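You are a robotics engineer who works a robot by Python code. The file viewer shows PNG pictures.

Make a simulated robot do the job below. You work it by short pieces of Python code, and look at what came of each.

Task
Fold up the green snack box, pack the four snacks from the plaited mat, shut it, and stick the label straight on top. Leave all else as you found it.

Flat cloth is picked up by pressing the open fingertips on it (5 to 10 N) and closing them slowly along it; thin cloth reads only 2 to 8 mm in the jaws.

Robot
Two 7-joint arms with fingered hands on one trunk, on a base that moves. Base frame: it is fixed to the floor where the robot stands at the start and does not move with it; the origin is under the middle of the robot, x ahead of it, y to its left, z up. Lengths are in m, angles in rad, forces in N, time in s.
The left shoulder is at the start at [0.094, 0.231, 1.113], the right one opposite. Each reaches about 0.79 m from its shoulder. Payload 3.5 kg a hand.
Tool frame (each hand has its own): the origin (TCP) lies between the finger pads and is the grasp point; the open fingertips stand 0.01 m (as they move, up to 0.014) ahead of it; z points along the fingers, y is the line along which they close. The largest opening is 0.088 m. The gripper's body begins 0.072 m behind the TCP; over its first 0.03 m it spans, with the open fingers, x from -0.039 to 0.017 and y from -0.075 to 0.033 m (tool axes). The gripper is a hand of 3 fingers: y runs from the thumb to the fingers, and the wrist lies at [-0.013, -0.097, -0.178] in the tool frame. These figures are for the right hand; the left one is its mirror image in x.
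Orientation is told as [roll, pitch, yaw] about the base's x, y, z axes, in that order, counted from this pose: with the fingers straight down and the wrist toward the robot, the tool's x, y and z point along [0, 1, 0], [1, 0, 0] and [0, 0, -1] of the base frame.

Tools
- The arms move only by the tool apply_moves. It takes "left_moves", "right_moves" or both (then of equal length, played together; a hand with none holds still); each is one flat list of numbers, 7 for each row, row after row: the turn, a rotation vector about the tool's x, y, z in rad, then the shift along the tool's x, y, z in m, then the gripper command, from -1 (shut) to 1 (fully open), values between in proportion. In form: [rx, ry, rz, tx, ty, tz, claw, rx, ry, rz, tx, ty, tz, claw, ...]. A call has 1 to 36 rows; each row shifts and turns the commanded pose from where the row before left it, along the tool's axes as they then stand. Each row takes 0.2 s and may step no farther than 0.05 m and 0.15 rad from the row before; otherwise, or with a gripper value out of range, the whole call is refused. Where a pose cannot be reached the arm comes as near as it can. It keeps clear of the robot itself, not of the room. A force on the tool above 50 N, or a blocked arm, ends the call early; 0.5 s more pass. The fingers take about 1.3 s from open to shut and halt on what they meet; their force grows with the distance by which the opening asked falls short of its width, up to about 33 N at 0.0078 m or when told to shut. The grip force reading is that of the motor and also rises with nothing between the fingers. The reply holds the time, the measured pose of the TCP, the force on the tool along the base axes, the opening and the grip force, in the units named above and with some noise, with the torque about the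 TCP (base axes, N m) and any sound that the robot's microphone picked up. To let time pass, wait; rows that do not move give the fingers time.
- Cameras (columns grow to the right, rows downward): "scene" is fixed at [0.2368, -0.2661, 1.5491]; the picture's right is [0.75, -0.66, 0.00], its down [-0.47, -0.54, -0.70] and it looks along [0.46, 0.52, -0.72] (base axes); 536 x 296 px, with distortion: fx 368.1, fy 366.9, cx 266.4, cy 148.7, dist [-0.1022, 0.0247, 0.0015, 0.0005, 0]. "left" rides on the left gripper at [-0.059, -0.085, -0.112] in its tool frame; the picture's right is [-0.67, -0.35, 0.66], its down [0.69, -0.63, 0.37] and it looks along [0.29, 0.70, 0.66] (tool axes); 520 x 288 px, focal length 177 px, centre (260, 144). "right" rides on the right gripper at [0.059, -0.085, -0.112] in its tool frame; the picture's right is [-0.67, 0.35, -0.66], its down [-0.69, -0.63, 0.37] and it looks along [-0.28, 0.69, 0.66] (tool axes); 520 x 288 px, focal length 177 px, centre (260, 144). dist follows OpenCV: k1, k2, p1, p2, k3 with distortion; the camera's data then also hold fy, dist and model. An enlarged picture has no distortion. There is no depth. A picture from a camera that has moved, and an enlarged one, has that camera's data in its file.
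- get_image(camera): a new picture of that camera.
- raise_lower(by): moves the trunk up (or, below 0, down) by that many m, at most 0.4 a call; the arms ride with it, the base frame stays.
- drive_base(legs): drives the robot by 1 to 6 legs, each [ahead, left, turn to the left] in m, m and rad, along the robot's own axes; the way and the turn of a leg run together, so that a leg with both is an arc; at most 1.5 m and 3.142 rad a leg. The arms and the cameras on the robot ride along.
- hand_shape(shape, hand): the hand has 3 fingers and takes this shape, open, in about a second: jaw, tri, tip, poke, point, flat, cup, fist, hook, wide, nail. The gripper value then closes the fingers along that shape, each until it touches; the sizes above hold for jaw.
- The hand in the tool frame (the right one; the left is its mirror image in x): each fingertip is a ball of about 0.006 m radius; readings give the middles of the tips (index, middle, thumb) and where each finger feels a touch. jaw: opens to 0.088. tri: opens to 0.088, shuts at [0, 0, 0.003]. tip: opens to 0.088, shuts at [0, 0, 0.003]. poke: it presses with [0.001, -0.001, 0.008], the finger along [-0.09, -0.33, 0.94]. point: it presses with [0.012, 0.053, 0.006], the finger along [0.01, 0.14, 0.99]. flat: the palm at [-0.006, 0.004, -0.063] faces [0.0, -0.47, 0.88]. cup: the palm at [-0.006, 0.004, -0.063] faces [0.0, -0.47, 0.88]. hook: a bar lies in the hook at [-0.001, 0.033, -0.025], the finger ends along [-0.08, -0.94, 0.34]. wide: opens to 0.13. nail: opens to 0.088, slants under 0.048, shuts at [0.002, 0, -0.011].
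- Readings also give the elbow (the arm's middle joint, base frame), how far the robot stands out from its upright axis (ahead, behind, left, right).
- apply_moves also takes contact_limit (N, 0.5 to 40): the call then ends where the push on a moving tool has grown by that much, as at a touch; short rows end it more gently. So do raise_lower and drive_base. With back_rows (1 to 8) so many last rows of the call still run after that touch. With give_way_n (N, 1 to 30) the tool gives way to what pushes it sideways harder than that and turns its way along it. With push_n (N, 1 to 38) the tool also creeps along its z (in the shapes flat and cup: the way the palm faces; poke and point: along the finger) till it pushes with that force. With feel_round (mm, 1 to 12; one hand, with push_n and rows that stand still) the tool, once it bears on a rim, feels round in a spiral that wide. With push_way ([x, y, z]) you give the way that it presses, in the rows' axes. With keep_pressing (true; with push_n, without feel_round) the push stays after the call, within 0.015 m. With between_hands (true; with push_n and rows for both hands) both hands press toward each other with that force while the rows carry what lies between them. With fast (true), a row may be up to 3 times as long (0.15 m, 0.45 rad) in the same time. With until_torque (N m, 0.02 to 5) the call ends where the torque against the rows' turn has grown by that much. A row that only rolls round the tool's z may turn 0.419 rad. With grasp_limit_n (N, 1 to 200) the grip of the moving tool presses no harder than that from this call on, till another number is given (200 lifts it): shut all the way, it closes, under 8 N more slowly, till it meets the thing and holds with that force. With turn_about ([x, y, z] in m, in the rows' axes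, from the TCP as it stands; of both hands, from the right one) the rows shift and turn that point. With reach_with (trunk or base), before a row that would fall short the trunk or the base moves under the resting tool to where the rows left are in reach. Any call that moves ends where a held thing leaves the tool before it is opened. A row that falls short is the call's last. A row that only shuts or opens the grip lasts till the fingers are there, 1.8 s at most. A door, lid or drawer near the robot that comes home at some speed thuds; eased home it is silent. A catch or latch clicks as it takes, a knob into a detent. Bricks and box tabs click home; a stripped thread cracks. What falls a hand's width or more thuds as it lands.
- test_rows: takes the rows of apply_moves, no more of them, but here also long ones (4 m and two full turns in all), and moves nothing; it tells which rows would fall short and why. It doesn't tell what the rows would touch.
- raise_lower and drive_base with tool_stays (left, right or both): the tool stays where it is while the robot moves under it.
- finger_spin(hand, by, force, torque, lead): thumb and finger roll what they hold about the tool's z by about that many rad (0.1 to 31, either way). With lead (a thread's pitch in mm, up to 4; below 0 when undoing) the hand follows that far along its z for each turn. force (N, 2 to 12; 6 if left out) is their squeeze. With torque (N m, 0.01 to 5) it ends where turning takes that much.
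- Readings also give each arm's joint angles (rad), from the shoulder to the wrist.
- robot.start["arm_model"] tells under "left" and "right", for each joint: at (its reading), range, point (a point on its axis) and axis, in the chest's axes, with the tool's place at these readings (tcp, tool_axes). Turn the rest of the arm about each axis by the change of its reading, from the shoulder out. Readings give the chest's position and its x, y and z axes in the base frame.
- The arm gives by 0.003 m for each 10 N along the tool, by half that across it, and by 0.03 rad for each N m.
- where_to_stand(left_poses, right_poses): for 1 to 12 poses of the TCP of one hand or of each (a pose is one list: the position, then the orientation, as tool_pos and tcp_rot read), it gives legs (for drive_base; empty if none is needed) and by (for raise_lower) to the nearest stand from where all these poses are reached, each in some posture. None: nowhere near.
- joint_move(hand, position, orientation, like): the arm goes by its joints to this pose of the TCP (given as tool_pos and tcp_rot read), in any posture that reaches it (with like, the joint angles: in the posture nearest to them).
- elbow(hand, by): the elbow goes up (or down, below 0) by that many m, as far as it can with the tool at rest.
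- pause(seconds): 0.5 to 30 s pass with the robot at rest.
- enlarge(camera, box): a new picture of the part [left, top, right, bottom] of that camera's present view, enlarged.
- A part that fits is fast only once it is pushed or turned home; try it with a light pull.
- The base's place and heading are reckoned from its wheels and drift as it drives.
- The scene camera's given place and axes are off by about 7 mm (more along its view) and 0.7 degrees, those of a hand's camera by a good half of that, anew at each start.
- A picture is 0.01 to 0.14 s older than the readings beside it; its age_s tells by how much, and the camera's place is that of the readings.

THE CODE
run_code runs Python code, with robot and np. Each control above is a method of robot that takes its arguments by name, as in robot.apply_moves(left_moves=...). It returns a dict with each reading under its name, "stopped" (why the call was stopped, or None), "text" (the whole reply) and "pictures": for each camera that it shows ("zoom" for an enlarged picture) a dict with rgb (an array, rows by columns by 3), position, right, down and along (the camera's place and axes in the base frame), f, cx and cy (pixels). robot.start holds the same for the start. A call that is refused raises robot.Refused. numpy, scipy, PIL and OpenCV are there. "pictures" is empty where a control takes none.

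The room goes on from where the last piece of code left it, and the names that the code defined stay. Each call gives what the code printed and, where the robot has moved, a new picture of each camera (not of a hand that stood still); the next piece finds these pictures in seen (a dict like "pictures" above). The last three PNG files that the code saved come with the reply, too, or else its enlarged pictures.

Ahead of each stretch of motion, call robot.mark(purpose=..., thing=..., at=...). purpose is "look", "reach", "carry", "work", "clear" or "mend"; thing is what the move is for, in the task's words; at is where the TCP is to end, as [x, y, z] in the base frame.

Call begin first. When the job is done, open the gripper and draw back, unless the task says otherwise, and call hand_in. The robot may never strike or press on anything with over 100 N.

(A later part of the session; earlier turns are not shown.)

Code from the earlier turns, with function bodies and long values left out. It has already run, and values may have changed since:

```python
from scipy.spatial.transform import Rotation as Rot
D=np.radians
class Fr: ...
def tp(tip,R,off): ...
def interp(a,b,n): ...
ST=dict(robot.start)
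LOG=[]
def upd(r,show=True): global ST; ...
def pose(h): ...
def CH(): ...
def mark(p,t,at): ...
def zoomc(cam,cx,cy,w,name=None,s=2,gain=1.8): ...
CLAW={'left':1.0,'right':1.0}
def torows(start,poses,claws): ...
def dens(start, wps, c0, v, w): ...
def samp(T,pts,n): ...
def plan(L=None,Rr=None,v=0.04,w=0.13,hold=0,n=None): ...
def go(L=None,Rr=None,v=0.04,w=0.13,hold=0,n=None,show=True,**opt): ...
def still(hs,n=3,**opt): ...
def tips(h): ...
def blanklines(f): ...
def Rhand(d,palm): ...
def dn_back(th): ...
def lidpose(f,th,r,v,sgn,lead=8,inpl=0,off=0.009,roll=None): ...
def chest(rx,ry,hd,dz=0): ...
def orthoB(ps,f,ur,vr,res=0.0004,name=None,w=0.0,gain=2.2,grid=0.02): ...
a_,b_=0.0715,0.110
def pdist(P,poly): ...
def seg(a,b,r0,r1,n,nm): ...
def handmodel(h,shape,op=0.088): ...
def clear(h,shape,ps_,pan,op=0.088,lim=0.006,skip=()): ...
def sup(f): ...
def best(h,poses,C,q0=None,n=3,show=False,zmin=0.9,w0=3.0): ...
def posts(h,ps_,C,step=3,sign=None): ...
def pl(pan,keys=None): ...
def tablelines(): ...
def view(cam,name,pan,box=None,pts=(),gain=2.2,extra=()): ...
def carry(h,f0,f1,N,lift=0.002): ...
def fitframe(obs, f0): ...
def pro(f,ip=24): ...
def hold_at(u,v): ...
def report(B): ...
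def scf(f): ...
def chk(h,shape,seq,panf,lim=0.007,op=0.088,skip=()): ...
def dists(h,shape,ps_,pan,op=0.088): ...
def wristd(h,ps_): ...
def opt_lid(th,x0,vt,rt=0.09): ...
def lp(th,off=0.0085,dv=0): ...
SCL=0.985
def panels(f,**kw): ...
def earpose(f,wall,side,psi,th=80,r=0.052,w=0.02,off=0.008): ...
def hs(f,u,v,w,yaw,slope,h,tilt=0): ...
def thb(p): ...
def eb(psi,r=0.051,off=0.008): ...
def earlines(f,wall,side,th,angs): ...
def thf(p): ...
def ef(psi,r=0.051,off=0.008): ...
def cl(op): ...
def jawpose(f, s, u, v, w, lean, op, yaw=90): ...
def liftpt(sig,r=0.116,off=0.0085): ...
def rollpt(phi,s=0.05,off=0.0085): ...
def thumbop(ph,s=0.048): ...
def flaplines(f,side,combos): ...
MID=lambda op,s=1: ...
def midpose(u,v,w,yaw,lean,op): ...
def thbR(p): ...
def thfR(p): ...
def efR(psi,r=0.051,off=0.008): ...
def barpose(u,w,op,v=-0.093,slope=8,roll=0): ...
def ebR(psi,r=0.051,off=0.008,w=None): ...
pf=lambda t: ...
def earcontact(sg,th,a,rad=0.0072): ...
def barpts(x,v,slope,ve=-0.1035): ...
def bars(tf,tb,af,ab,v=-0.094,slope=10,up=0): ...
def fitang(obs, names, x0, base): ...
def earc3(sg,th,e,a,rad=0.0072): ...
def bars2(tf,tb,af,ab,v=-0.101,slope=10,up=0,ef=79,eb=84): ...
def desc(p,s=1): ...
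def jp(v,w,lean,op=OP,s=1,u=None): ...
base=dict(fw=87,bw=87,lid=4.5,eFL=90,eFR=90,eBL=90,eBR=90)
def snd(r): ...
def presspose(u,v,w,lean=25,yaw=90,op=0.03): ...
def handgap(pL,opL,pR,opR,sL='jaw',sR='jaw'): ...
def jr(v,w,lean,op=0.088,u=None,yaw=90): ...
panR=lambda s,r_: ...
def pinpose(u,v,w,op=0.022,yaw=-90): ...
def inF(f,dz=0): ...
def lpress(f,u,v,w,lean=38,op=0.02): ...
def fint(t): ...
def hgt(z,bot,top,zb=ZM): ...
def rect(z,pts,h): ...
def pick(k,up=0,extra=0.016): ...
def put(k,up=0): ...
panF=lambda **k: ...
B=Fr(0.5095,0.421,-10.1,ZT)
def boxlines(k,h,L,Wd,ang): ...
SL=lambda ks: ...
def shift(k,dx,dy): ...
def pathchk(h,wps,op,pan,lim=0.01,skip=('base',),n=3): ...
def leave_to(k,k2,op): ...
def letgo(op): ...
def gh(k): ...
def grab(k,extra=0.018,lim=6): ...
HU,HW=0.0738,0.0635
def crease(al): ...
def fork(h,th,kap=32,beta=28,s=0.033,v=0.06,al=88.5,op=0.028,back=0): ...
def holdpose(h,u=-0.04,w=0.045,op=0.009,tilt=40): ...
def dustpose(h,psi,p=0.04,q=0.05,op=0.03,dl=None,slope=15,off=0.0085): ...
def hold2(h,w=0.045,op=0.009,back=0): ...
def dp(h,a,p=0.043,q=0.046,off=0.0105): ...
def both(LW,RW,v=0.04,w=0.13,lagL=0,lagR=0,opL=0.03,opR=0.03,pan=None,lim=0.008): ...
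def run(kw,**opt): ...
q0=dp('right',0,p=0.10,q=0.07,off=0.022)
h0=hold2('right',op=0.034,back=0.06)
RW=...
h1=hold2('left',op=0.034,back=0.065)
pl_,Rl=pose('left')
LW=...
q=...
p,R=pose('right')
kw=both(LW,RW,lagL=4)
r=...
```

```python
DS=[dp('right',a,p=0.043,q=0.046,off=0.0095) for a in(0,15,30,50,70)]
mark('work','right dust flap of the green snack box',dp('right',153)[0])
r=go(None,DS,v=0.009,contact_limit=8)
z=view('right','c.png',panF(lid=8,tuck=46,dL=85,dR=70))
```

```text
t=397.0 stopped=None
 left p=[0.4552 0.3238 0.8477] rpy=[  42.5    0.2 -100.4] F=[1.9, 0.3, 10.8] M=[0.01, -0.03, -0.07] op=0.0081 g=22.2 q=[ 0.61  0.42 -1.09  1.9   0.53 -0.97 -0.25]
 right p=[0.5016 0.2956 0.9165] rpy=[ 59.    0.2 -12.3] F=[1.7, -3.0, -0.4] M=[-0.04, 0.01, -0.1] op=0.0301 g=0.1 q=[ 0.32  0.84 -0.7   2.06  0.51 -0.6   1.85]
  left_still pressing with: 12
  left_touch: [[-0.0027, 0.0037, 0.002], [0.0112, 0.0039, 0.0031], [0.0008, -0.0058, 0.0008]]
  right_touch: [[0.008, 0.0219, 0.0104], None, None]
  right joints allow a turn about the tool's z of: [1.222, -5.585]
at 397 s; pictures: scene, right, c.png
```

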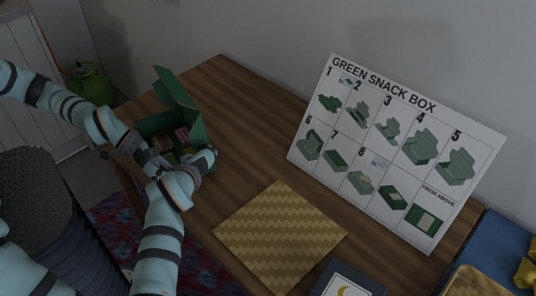

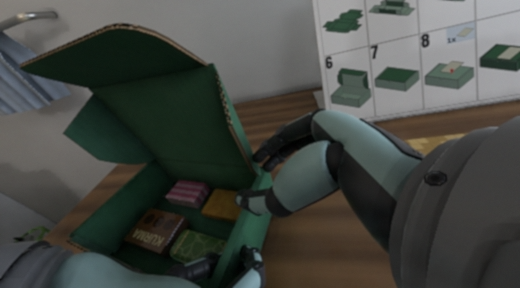

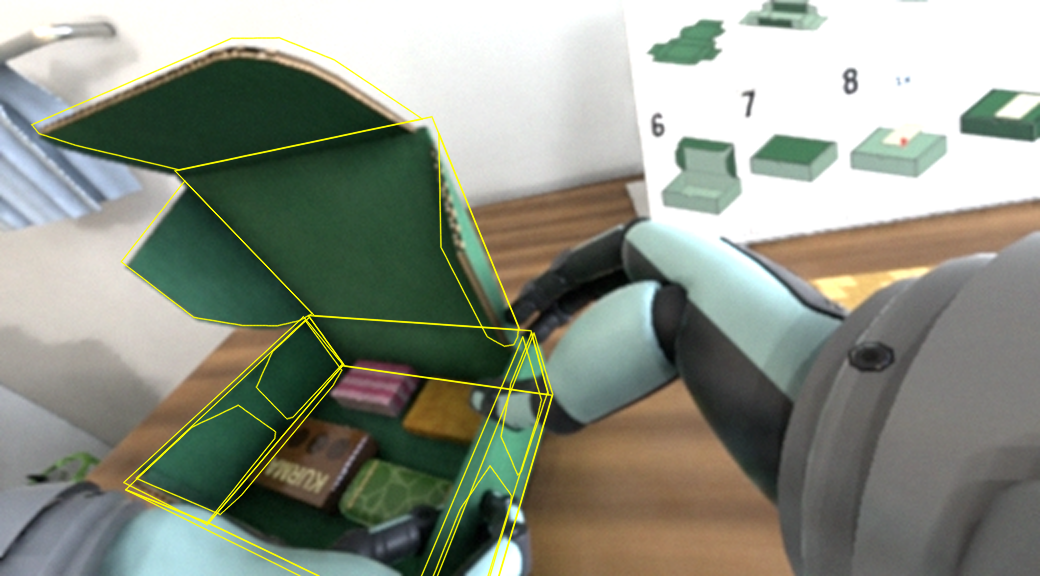

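```python
DS2=[dp('right',a,p=p_,q=0.047,off=0.0095) for a,p_ in((90,0.046),(110,0.045),(130,0.044),(144,0.043),(154,0.042))]
r=go(None,DS2,v=0.009,hold=8,contact_limit=8)
print(np.round(B.inv(tips('right')),4))
z=view('right','c.png',panF(lid=2,tuck=46,dL=85,dR=153))
```

```text
t=402.4 stopped=None
 left p=[0.4553 0.3239 0.8475] rpy=[  42.5    0.1 -100.4] F=[1.2, -0.7, 11.4] M=[0.02, -0.02, -0.02] op=0.0082 g=22.0 q=[ 0.61  0.42 -1.09  1.9   0.54 -0.97 -0.25]
 right p=[0.5222 0.3589 0.9162] rpy=[ 59.   -0.1 -25.7] F=[-1.7, 0.9, 0.2] M=[-0.02, 0.01, 0.02] op=0.0308 g=0.1 q=[ 0.26  0.41 -0.65  2.03  0.21 -0.98  2.02]
  left_mean force: [1.42, -0.53, 11.45]
  left_still pressing with: 12
  left_touch: [[-0.0038, 0.0047, 0.0022], [0.0109, 0.0038, 0.0017], [0.0003, -0.0063, 0.0011]]
  right_mean force: [-1.32, -0.22, 0.02]
  right_touch: [[0.0084, 0.0275, 0.0052], None, None]
  right joints allow a turn about the tool's z of: [0.873, -5.236]
[[ 0.0443 -0.0591  0.1168]
 [ 0.0439 -0.0664  0.1047]
 [ 0.003  -0.0509  0.1124]]
at 402 s; pictures: scene, right, c.png
```

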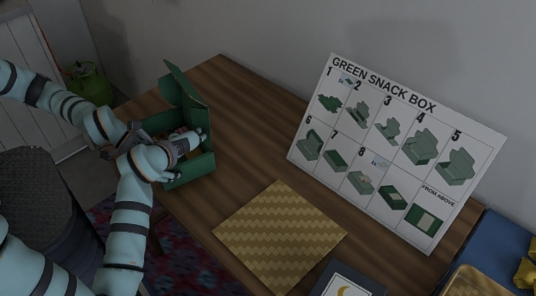

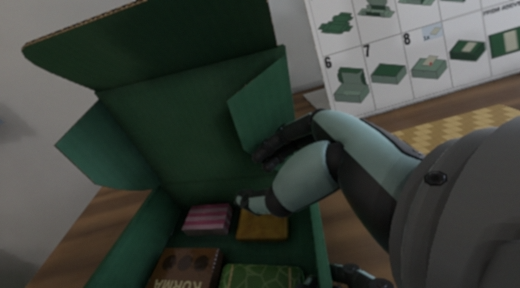

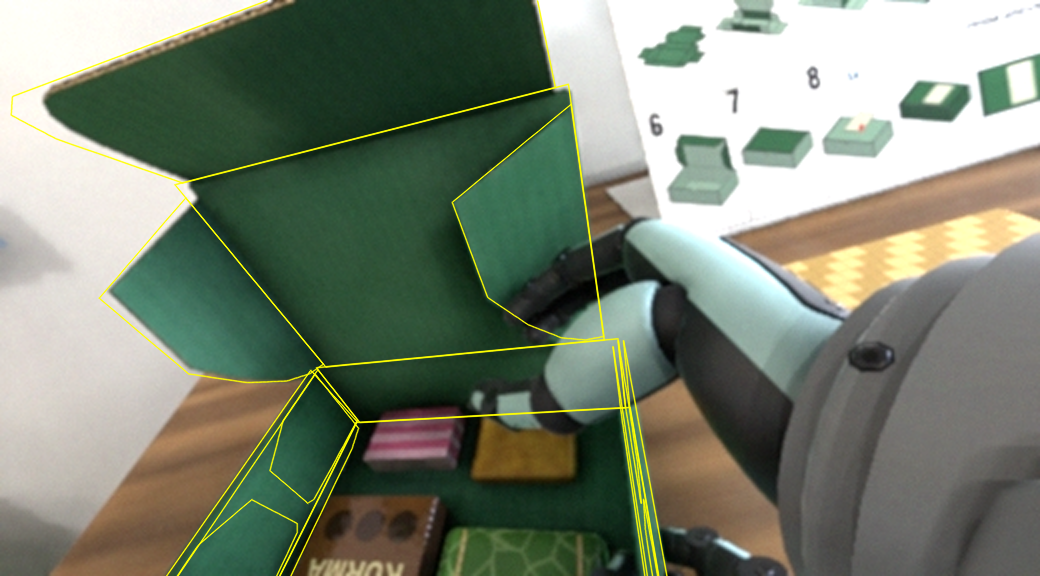

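```python
from scipy.optimize import brentq
def cgrip(al,gap=0.002,lift=0.0,v=0.062,op=0.088,pitch=None,wf=0.04):
    pitch=np.interp(al,[0,50,92],[28,24,12]) if pitch is None else pitch
    a=D(al); d=np.array([-np.cos(a),0,np.sin(a)]); n=np.array([np.sin(a),0,np.cos(a)]); H=np.array([HU,0,HW])
    Fc=np.array([0.0742+0.007+gap,0,wf])
    # thumb tip at tool (0,-0.05,0.001), middle tip at (-0.009,0.05,0.003)
    tt=np.array([0,-op/2-0.006,0.001]); mt=np.array([-0.009,op/2+0.006,0.003]); sep=np.linalg.norm(mt-tt)
    T=lambda r:H+r*d+(0.0085+lift)*n
    r_=brentq(lambda r:np.linalg.norm(T(r)-Fc)-sep,0.01,0.14); y=(Fc-T(r_))/sep; e=np.array([0,1.,0]); x0=np.cross(y,e)
    z=e*np.cos(D(pitch))-x0*np.sin(D(pitch)); R1=np.stack([np.cross(y,z),y,z],1)
    R1=R1@Rot.align_vectors([[0,1,0]],[(mt-tt)/sep])[0].as_matrix()
    return tp(B.p(Fc-v*e),B.R@R1,mt)+(cl(op),)
def panC(al,g=46,d=85): return panF(lid=93-al,tuck=g,dL=d,dR=d)
def pangap(h,q,op,pan,keys): return clear(h,'jaw',q,{k:pan[k] for k in keys},op,lim=0.025)
for al in(92,80,65,50,42,33,20,10,0):
    q=cgrip(al); print(al,round(wristd('right',q),3),clear('right','jaw',q,panC(al),0.088,lim=0.006),'|',handgap(pose('left'),0.009,q,0.088),'|',pangap('left',pose('left'),0.009,panC(al),('lid','tuck','dustR'))[:60])
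qa=cgrip(92,gap=0.012,lift=0.012,v=0.15); qb=cgrip(92,gap=0.010,lift=0.010)
o75=dp('right',75,p=0.05,q=0.052,off=0.03)
RW=[dp('right',a,p=0.045,q=0.05,off=0.011) for a in(130,105,85)]+[o75,(B.p(0.05,-0.165,0.108),interp(o75[:2],qa[:2],2)[0][1],cl(0.06)),qa,qb]
pathchk('right',RW[3:],0.07,panC(91),lim=0.008)
print(robot.test_rows(**plan(None,RW+[cgrip(a) for a in(92,70,50,30,10,0)],0.1,0.3))['text'])
```

```text
92 0.531 thumbtip-lid:0 midtip-back:3 thumb-lid:4 mid-back:6 | midtip-mid 105 | 
80 0.518 thumbtip-lid:0 midtip-back:3 thumb-lid:5 | midtip-mid 107 | 
65 0.501 thumbtip-lid:0 midtip-back:3 thumb-lid:6 | mid-cuff 103 | 
50 0.484 thumbtip-lid:1 midtip-back:3 | mid-cuff 91 | cuff-tuck:5 wrist-tuck:17 palm-tuck:22
42 0.473 thumbtip-lid:1 midtip-back:3 | mid-cuff 81 | cuff-tuck:-9 palm-tuck:-2 wrist-tuck:6 midtip-dustR:18 mid-d
33 0.461 thumbtip-lid:1 midtip-back:3 | mid-cuff 69 | palm-tuck:-13 cuff-tuck:-11 thumb-tuck:5 midtip-dustR:10 wri
20 0.447 thumbtip-lid:1 midtip-back:3 | mid-cuff 53 | thumb-tuck:-15 thumbtip-dustR:1 midtip-dustR:6 idxtip-dustR:
10 0.44 thumbtip-lid:1 midtip-back:3 mid-back:5 mid-outerR:5 mid-earBR:5 | mid-cuff 39 | thumb-tuck:-10 thumb-lid:-2 thumbtip-dustR:-1 thumb-dustR:5 
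0 0.436 thumbtip-lid:1 mid-outerR:2 mid-back:2 mid-earBR:2 midtip-back:3 idxtip-back:5 mid-lid:5 | mid-cuff 23 | thumb-lid:-8 thumbtip-lid:-3 thumbtip-dustR:-2 thumb-tuck:-2
   [ 0.019 -0.086  0.115] idxtip-dustR:-5 midtip-dustR:-5 idx-dustR:-5 mid-dustR:2 idx-lid:4 idxtip-lid:4 midtip-lid:7
   [ 0.015 -0.113  0.117] idxtip-dustR:6
every row is in reach
right fingertips at the last pose, as now bent (base frame): [[0.557, 0.357, 0.861], [0.553, 0.351, 0.849], [0.514, 0.361, 0.867]]
at 402 s; pictures: scene
```

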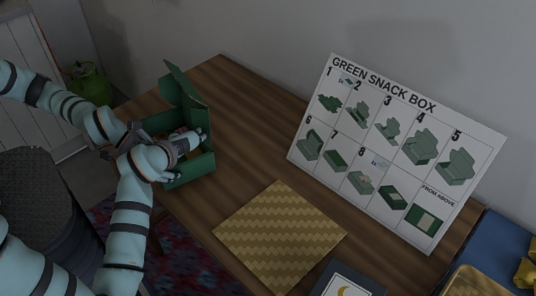

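```python
mark('clear','right dust flap of the green snack box',o75[0])
r=go(None,RW[:4],v=0.02,show=False); print(r['stopped'])
mark('reach','lid of the green snack box',qb[0])
r=go(None,RW[4:],v=0.025,grasp_limit_n=3)
print(np.round(B.inv(tips('right')),4))
z=view('right','c.png',panC(92)); z=view('scene','a.png',panels(scf(B),**{**base,**dict(sL=90,rL=180,sR=90,rR=180,lid=1,tuck=46,dL=85,dR=85)}),box=(185,125,150))
```

```text
None
t=408.3 stopped=None
 left p=[0.4556 0.3238 0.8474] rpy=[  42.6    0.1 -100.4] F=[3.7, -0.8, 11.9] M=[0.05, 0.01, -0.01] op=0.0087 g=22.0 q=[ 0.61  0.42 -1.09  1.9   0.53 -0.98 -0.25]
 right p=[0.5993 0.3405 0.8924] rpy=[82.  87.  -6.3] F=[-0.8, -0.5, -0.5] M=[0.02, -0.01, 0.01] op=0.0818 g=0.2 q=[ 0.97  0.62 -1.02  1.09  2.39 -1.16  1.97]
  left_still pressing with: 12
  left_touch: [[-0.0041, 0.004, 0.0021], [0.0089, 0.0033, 0.0019], [-0.0004, -0.0068, 0.0019]]
  right joints allow a turn about the tool's z of: [0.524, -2.094]
[[ 0.1101 -0.0592  0.0415]
 [ 0.0948 -0.0615  0.0392]
 [ 0.1001 -0.062   0.1404]]
at 409 s; pictures: scene, right, c.png, a.png
```

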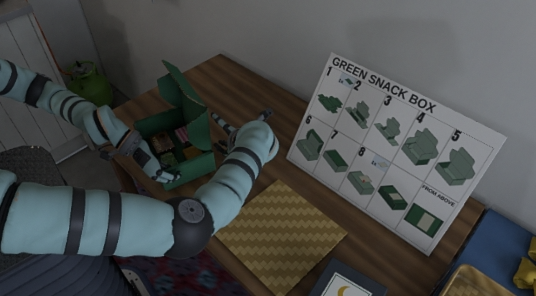

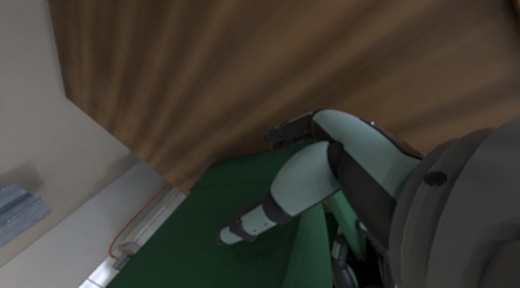

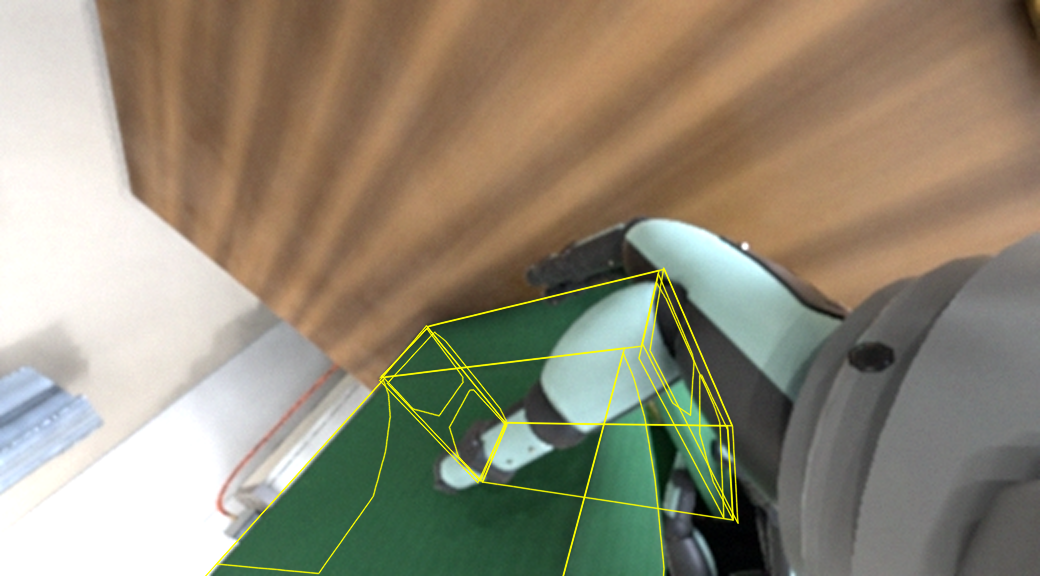

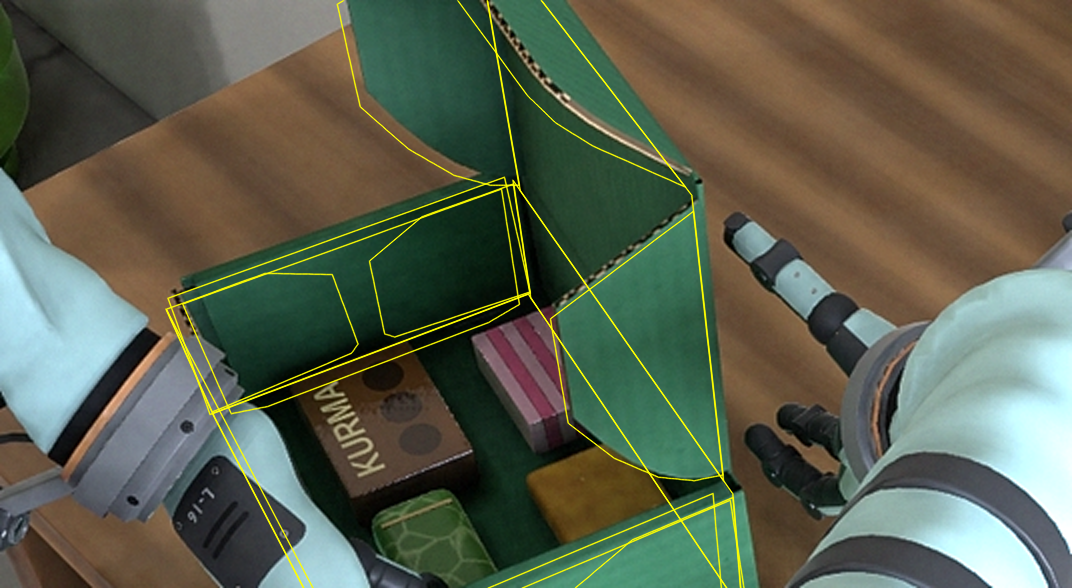

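```python
mark('work','lid of the green snack box',cgrip(0)[0])
r=go(None,[cgrip(a,gap=0.004) for a in(90,80,70,58)],v=0.012,w=0.08,contact_limit=7)
print(np.round(B.inv(tips('right')),4))
def sview(name,box=(180,130,150),**k): return view('scene',name,panels(scf(B),**{**base,**dict(sL=90,rL=180,sR=90,rR=180),**k}),box=box)
z=zoomc('scene',180,130,130,'a.png',gain=2.2); z=view('left','c.png',panC(58),box=(240,220,240))
```

```text
t=411.4 stopped=None
 left p=[0.4554 0.3247 0.846 ] rpy=[  42.6    0.1 -100.4] F=[0.9, 0.5, 11.9] M=[0.04, -0.04, -0.08] op=0.0075 g=22.3 q=[ 0.61  0.42 -1.09  1.9   0.53 -0.97 -0.26]
 right p=[0.5635 0.3493 0.8911] rpy=[69.8 59.7 -8. ] F=[3.5, -0.7, 4.9] M=[0.07, 0.27, 0.01] op=0.0797 g=0.1 q=[ 0.9   0.74 -1.05  1.43  1.99 -0.85  1.75]
  left_still pressing with: 12
  left_touch: [[-0.0066, 0.0043, 0.002], [0.0098, 0.0043, 0.0022], [-0.0009, -0.0059, 0.002]]
  right_touch: [None, None, [-0.0016, -0.0537, 0.0063]]
  right joints allow a turn about the tool's z of: [1.222, -1.92]
[[ 0.0939 -0.0553  0.0488]
 [ 0.082  -0.0602  0.04  ]
 [ 0.0433 -0.0608  0.1323]]
at 412 s; pictures: scene, right, a.png, c.png
```

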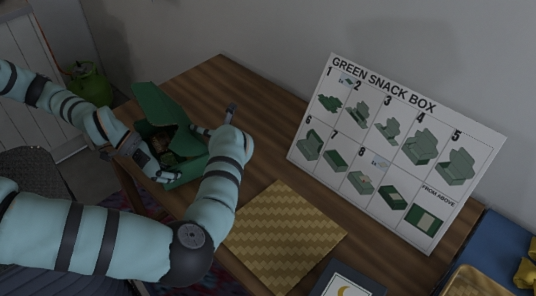

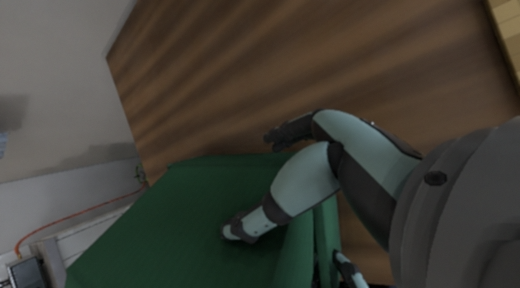

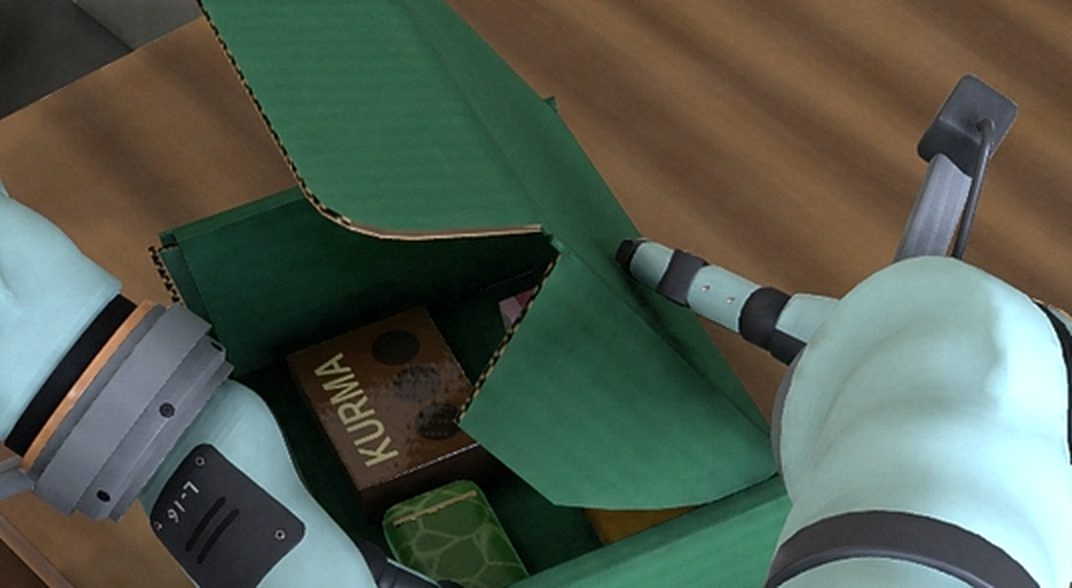

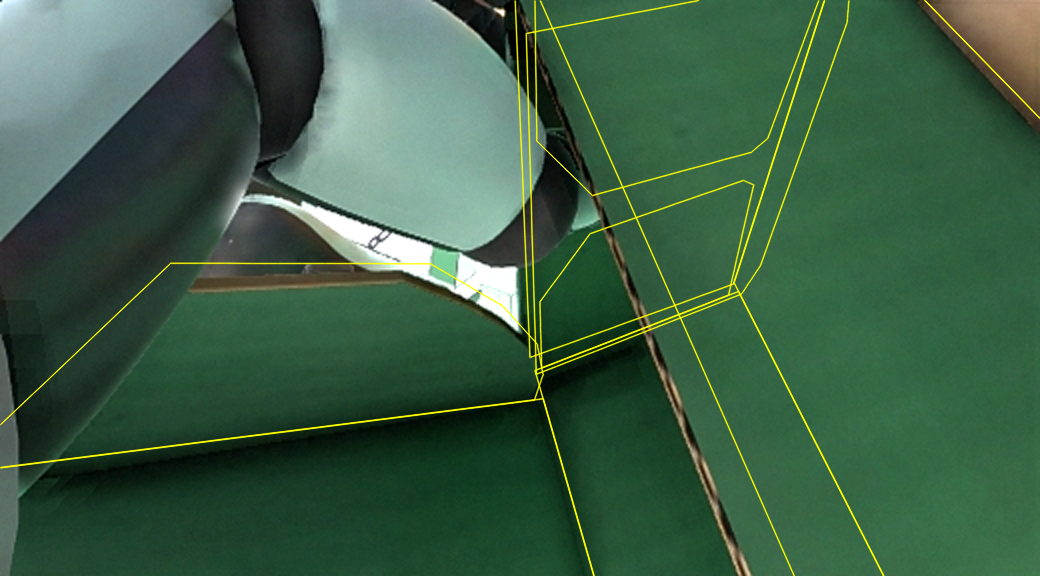

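```python
z=view('left','c.png',{},gain=3)
z=zoomc('scene',195,150,50,'a.png',gain=2.4)
z=zoomc('right',315,225,130,'b.png',gain=2.6)
```

```text
at 416 s; pictures: c.png, a.png, b.png
```

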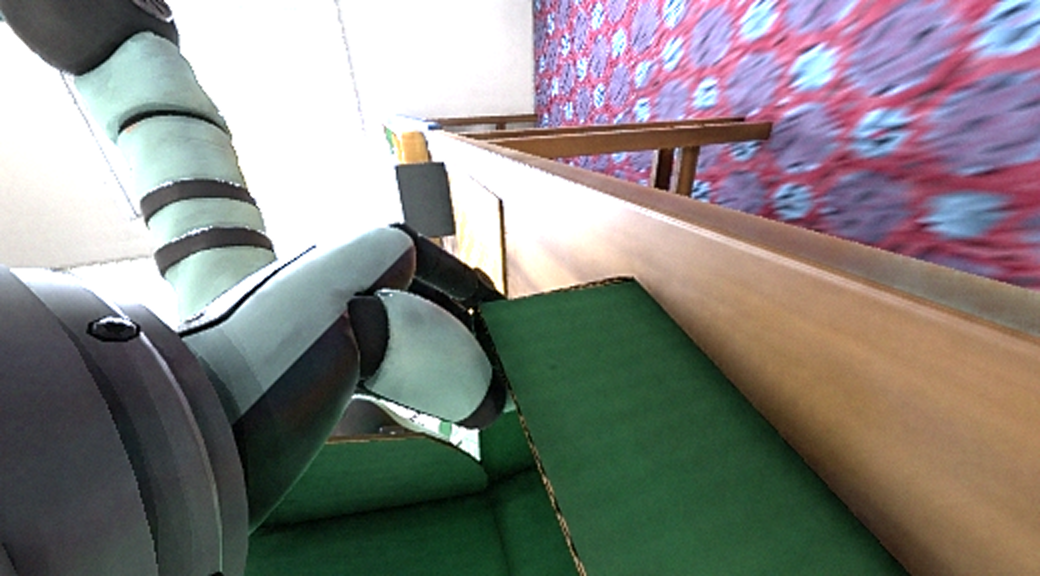

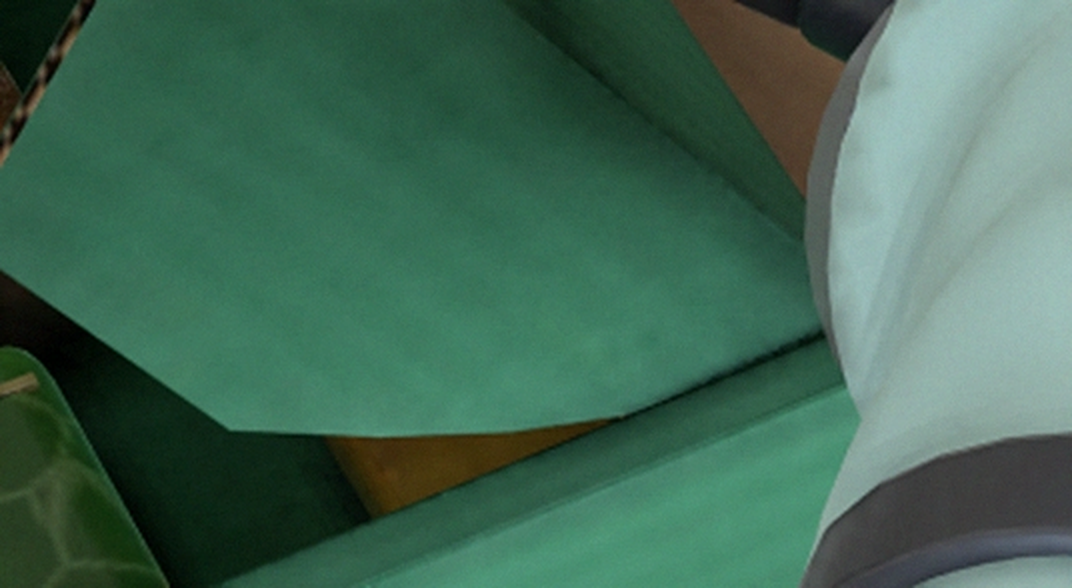

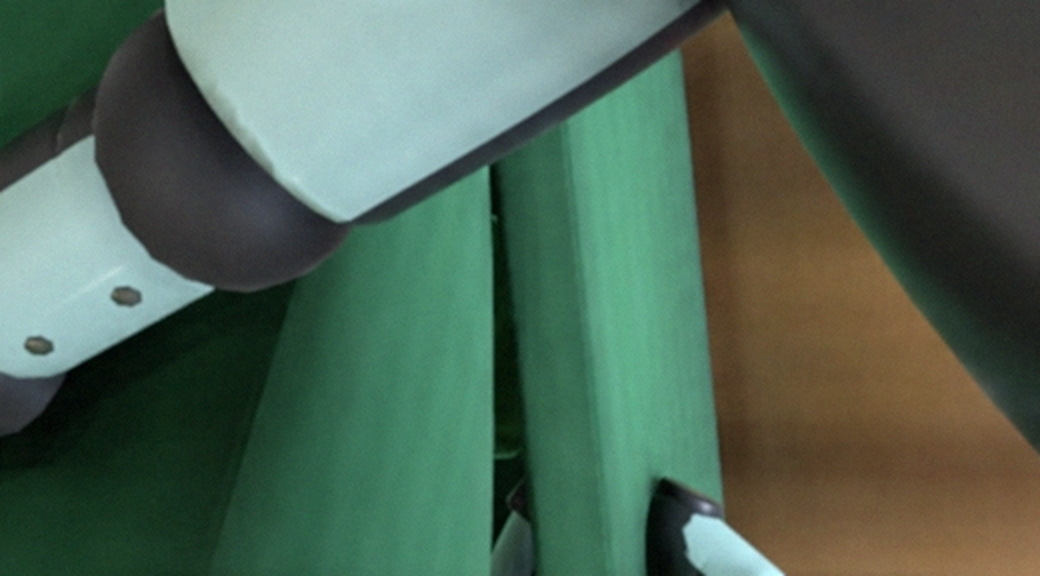

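```python
r=go(None,[cgrip(53,gap=0.004)],n=3,hold=2,contact_limit=4)
print(np.round(B.inv(tips('right')),4))
z=view('scene','a.png',panels(scf(B),**{**base,**dict(sL=90,rL=180,sR=90,rR=180,bw=92,lid=88-54,tuck=46,dL=88,dR=88)}),box=(175,125,130))
```

```text
t=418.8 stopped=None
 left p=[0.4549 0.3255 0.8441] rpy=[  42.5    0.1 -100.6] F=[-2.3, 0.2, 11.2] M=[0.08, -0.02, -0.06] op=0.0068 g=21.7 q=[ 0.61  0.42 -1.09  1.9   0.53 -0.97 -0.26]
 right p=[0.5615 0.349  0.8903] rpy=[68.6 55.6 -8.4] F=[3.1, 0.2, 3.3] M=[0.0, 0.21, -0.05] op=0.0775 g=0.0 q=[ 0.89  0.75 -1.06  1.47  1.91 -0.8   1.73]
  left_mean force: [-2.79, -0.52, 10.61]
  left_still pressing with: 12
  left_touch: [[-0.0045, 0.0032, 0.0021], [0.0118, 0.0035, 0.0021], [0.0012, -0.0063, 0.0024]]
  right_mean force: [3.07, 0.22, 2.76]
  right_touch: [None, None, [-0.002, -0.0502, 0.0071]]
  right joints allow a turn about the tool's z of: [1.396, -1.92]
[[ 0.0947 -0.0559  0.0501]
 [ 0.0836 -0.0611  0.0405]
 [ 0.039  -0.0605  0.1264]]
at 419 s; pictures: scene, right, a.png
```

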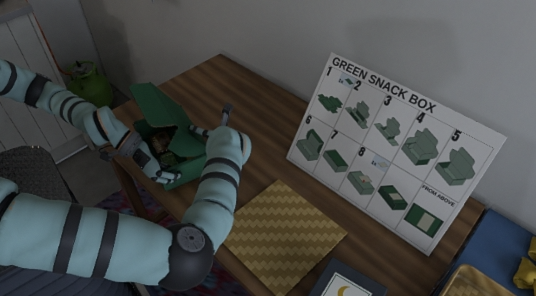

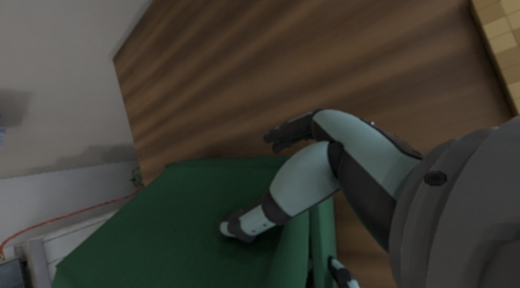

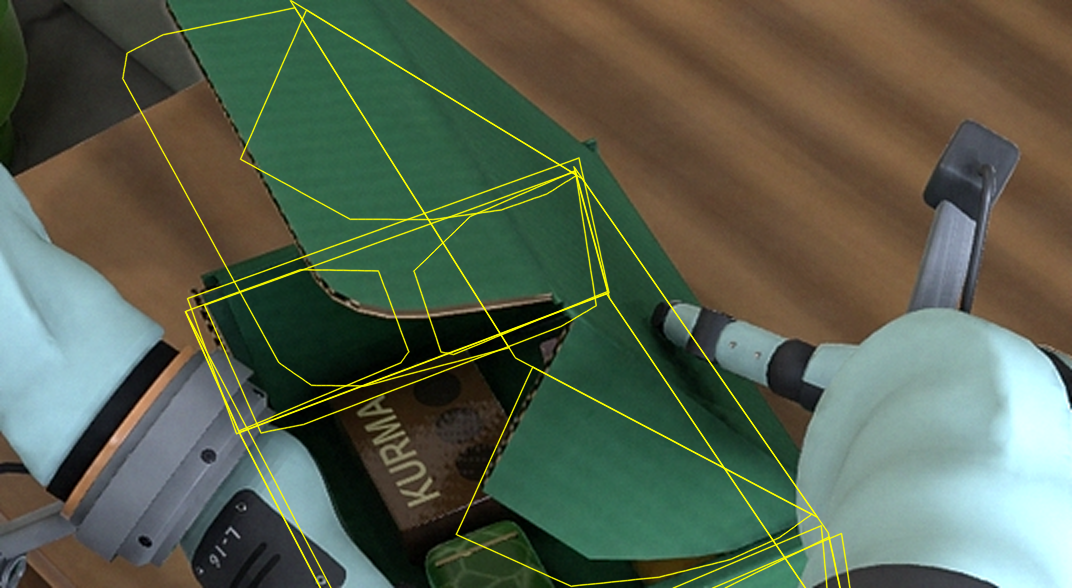

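```python
import inspect
print(base)
for h in ('left','right'):
    print(h,np.round(B.inv(pose(h)[0]),4),np.round(B.R.T@pose(h)[1],2),np.round(B.inv(tips(h)),4),ST[h+'_contact_force'],ST[h+'_joint angles'])
z=view('scene','s.png',panC(55),box=(215,135,200),gain=1.3)
z=view('left','l.png',panC(55),gain=1.5)
z=view('right','r.png',panC(55),gain=1.5)
```

```text
{'fw': 87, 'bw': 87, 'lid': 4.5, 'eFL': 90, 'eFR': 90, 'eBL': 90, 'eBR': 90}
left [-0.037  -0.1036  0.0416] [[ 0.74 -0.01  0.68]
 [-0.01 -1.   -0.  ]
 [ 0.68 -0.   -0.74]] [[-0.039  -0.1098  0.0369]
 [-0.0263 -0.1115  0.0477]
 [-0.0344 -0.0939  0.0416]] [-2.3, 0.2, 11.2] [0.609, 0.419, -1.094, 1.897, 0.531, -0.969, -0.257]
right [ 0.0638 -0.0618  0.0878] [[ 0.76  0.57 -0.33]
 [ 0.39  0.02  0.92]
 [ 0.53 -0.82 -0.21]] [[ 0.0947 -0.0559  0.0501]
 [ 0.0836 -0.0611  0.0405]
 [ 0.039  -0.0605  0.1264]] [3.1, 0.2, 3.3] [0.888, 0.752, -1.059, 1.468, 1.911, -0.803, 1.731]
at 422 s; pictures: s.png, l.png, r.png
```

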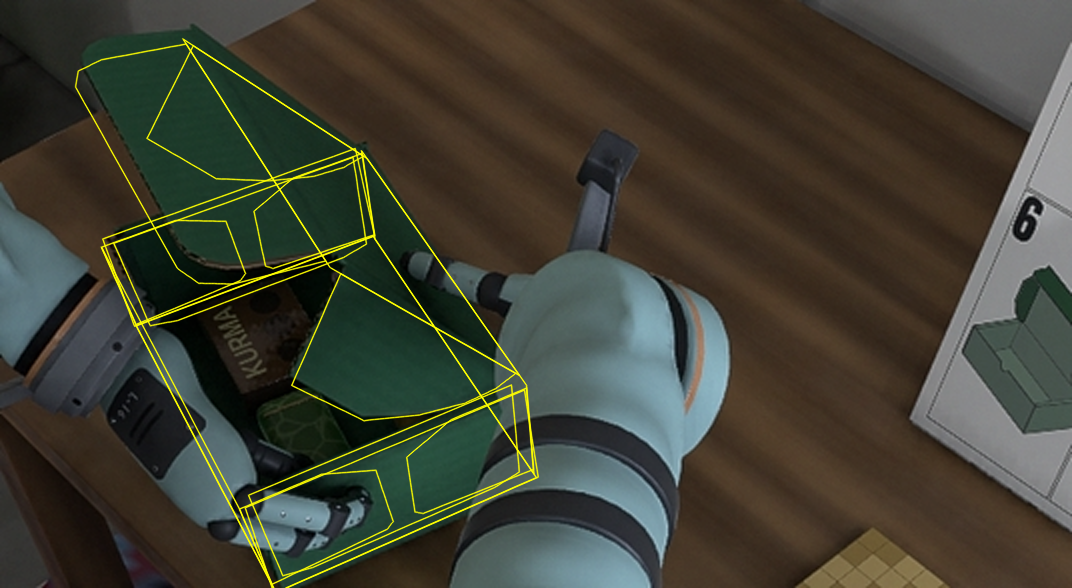

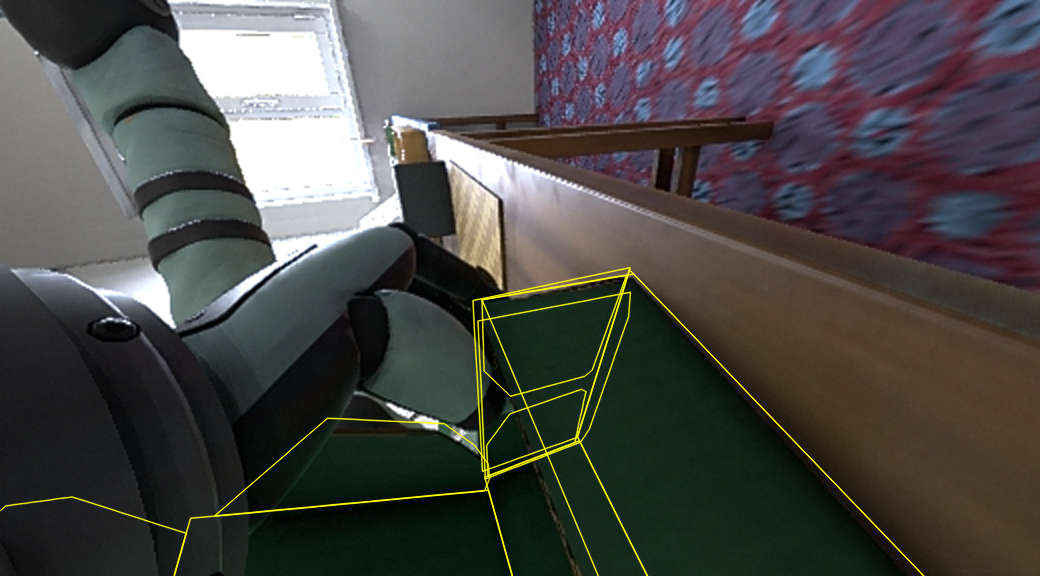

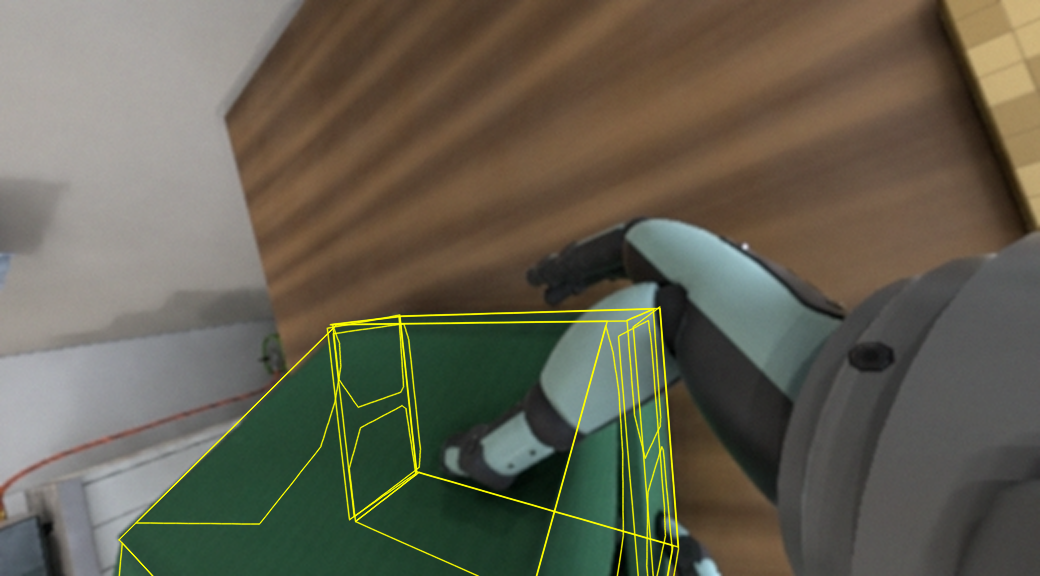

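```python
z=zoomc('scene',185,140,150,'s.png',gain=2.2)
z=zoomc('right',260,200,300,'r.png',gain=2.2)
z=zoomc('left',200,220,300,'l.png',gain=3.0)
print(SCL)
```

```text
0.985
at 425 s; pictures: s.png, r.png, l.png
```

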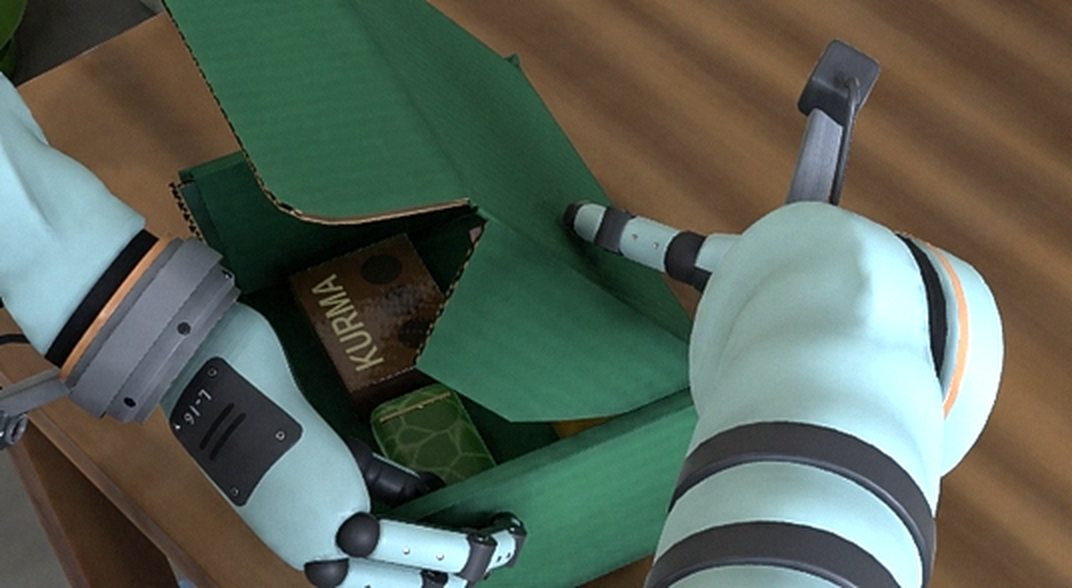

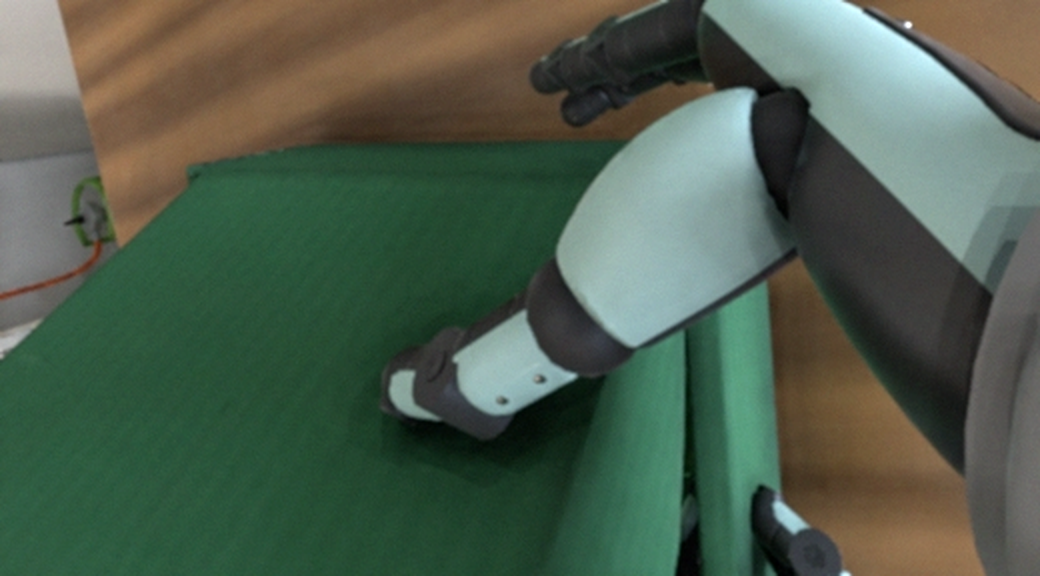

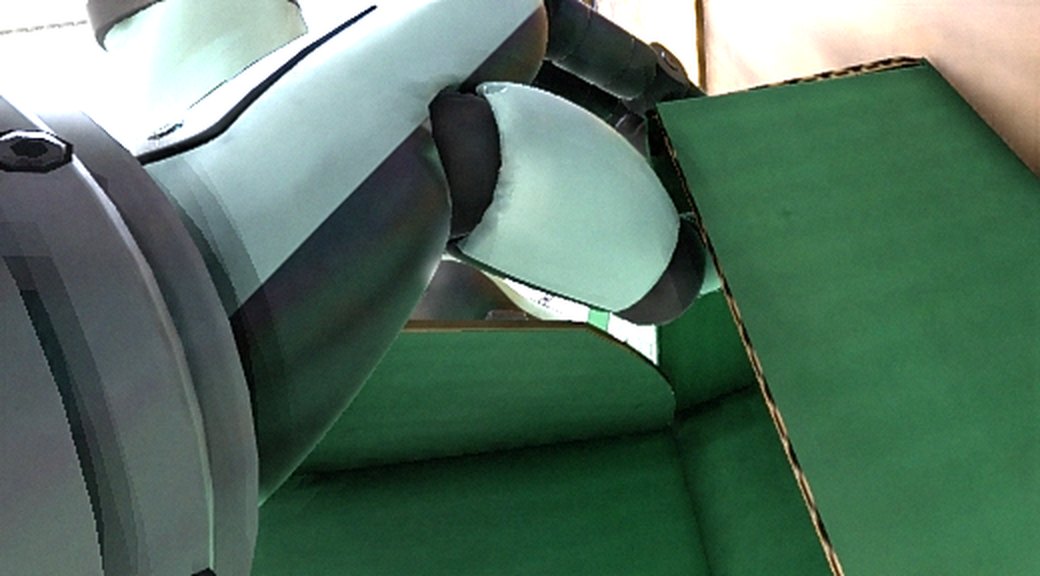

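```python
for r in LOG[-22:]:
    print(r.get('time'),r.get('stopped'),np.round(B.inv(np.array(r['left_tool_pos'])),3),r.get('left_contact_force'),np.round(B.inv(np.array(r['right_tool_pos'])),3),r.get('right_contact_force'))
for al in (53,48,42,35,28,22,18,10,0):
    q=cgrip(al,gap=0.003); T=B.inv(q[0]+q[1]@[0,-0.05,0.001]); print(al,np.round(T,4),'r',np.round((T-[HU,0,HW])@[-np.cos(D(al)),0,np.sin(D(al))],4))
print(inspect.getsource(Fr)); print(a_,b_)
```

```text
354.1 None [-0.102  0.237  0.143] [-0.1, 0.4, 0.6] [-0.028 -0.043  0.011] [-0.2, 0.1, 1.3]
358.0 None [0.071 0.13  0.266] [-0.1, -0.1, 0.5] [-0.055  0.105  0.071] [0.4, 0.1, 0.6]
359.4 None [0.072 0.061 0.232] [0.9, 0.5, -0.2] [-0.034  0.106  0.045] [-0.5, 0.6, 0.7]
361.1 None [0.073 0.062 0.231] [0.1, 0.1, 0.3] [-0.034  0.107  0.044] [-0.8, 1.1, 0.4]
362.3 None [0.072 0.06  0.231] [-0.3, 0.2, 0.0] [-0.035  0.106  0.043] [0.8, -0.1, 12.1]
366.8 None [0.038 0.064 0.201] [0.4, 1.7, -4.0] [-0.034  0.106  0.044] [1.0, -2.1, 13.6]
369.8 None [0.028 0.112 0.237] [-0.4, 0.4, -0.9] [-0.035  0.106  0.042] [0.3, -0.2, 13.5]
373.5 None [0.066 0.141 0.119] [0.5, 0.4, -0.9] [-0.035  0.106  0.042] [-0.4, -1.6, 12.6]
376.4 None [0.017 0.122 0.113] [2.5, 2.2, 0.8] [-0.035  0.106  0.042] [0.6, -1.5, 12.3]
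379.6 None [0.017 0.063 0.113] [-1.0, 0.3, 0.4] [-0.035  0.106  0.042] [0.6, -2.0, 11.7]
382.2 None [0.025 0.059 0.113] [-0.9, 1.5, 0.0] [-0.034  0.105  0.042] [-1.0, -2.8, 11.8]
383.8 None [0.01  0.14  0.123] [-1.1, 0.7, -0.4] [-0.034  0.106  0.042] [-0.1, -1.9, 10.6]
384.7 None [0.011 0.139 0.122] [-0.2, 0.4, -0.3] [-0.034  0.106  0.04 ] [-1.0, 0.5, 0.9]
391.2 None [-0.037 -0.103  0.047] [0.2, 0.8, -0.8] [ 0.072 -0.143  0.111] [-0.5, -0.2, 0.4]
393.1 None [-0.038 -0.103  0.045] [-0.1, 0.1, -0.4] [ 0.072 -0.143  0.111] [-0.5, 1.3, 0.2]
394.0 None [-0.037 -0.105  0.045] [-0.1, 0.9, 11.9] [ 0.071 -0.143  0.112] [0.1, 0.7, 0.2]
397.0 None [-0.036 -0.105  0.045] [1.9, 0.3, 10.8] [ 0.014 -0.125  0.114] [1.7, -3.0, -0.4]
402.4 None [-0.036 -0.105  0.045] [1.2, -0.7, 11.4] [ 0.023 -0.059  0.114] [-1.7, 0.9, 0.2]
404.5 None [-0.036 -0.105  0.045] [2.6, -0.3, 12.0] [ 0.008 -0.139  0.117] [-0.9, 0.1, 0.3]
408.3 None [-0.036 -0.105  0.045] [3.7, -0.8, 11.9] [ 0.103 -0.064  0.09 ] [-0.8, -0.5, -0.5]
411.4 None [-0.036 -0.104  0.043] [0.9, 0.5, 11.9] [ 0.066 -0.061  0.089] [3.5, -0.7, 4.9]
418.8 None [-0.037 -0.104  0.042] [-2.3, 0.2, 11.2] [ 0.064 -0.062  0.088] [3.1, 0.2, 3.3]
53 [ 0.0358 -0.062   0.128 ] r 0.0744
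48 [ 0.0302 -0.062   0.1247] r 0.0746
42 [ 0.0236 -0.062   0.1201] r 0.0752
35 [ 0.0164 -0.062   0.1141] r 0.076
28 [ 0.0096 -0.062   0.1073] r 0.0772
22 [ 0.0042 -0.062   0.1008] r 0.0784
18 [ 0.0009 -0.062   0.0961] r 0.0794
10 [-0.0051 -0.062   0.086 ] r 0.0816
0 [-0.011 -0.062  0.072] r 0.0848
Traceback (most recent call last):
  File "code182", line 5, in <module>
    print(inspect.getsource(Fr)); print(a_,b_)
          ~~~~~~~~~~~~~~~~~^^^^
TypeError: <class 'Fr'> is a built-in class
at 425 s; pictures: none, as the robot has not moved
```

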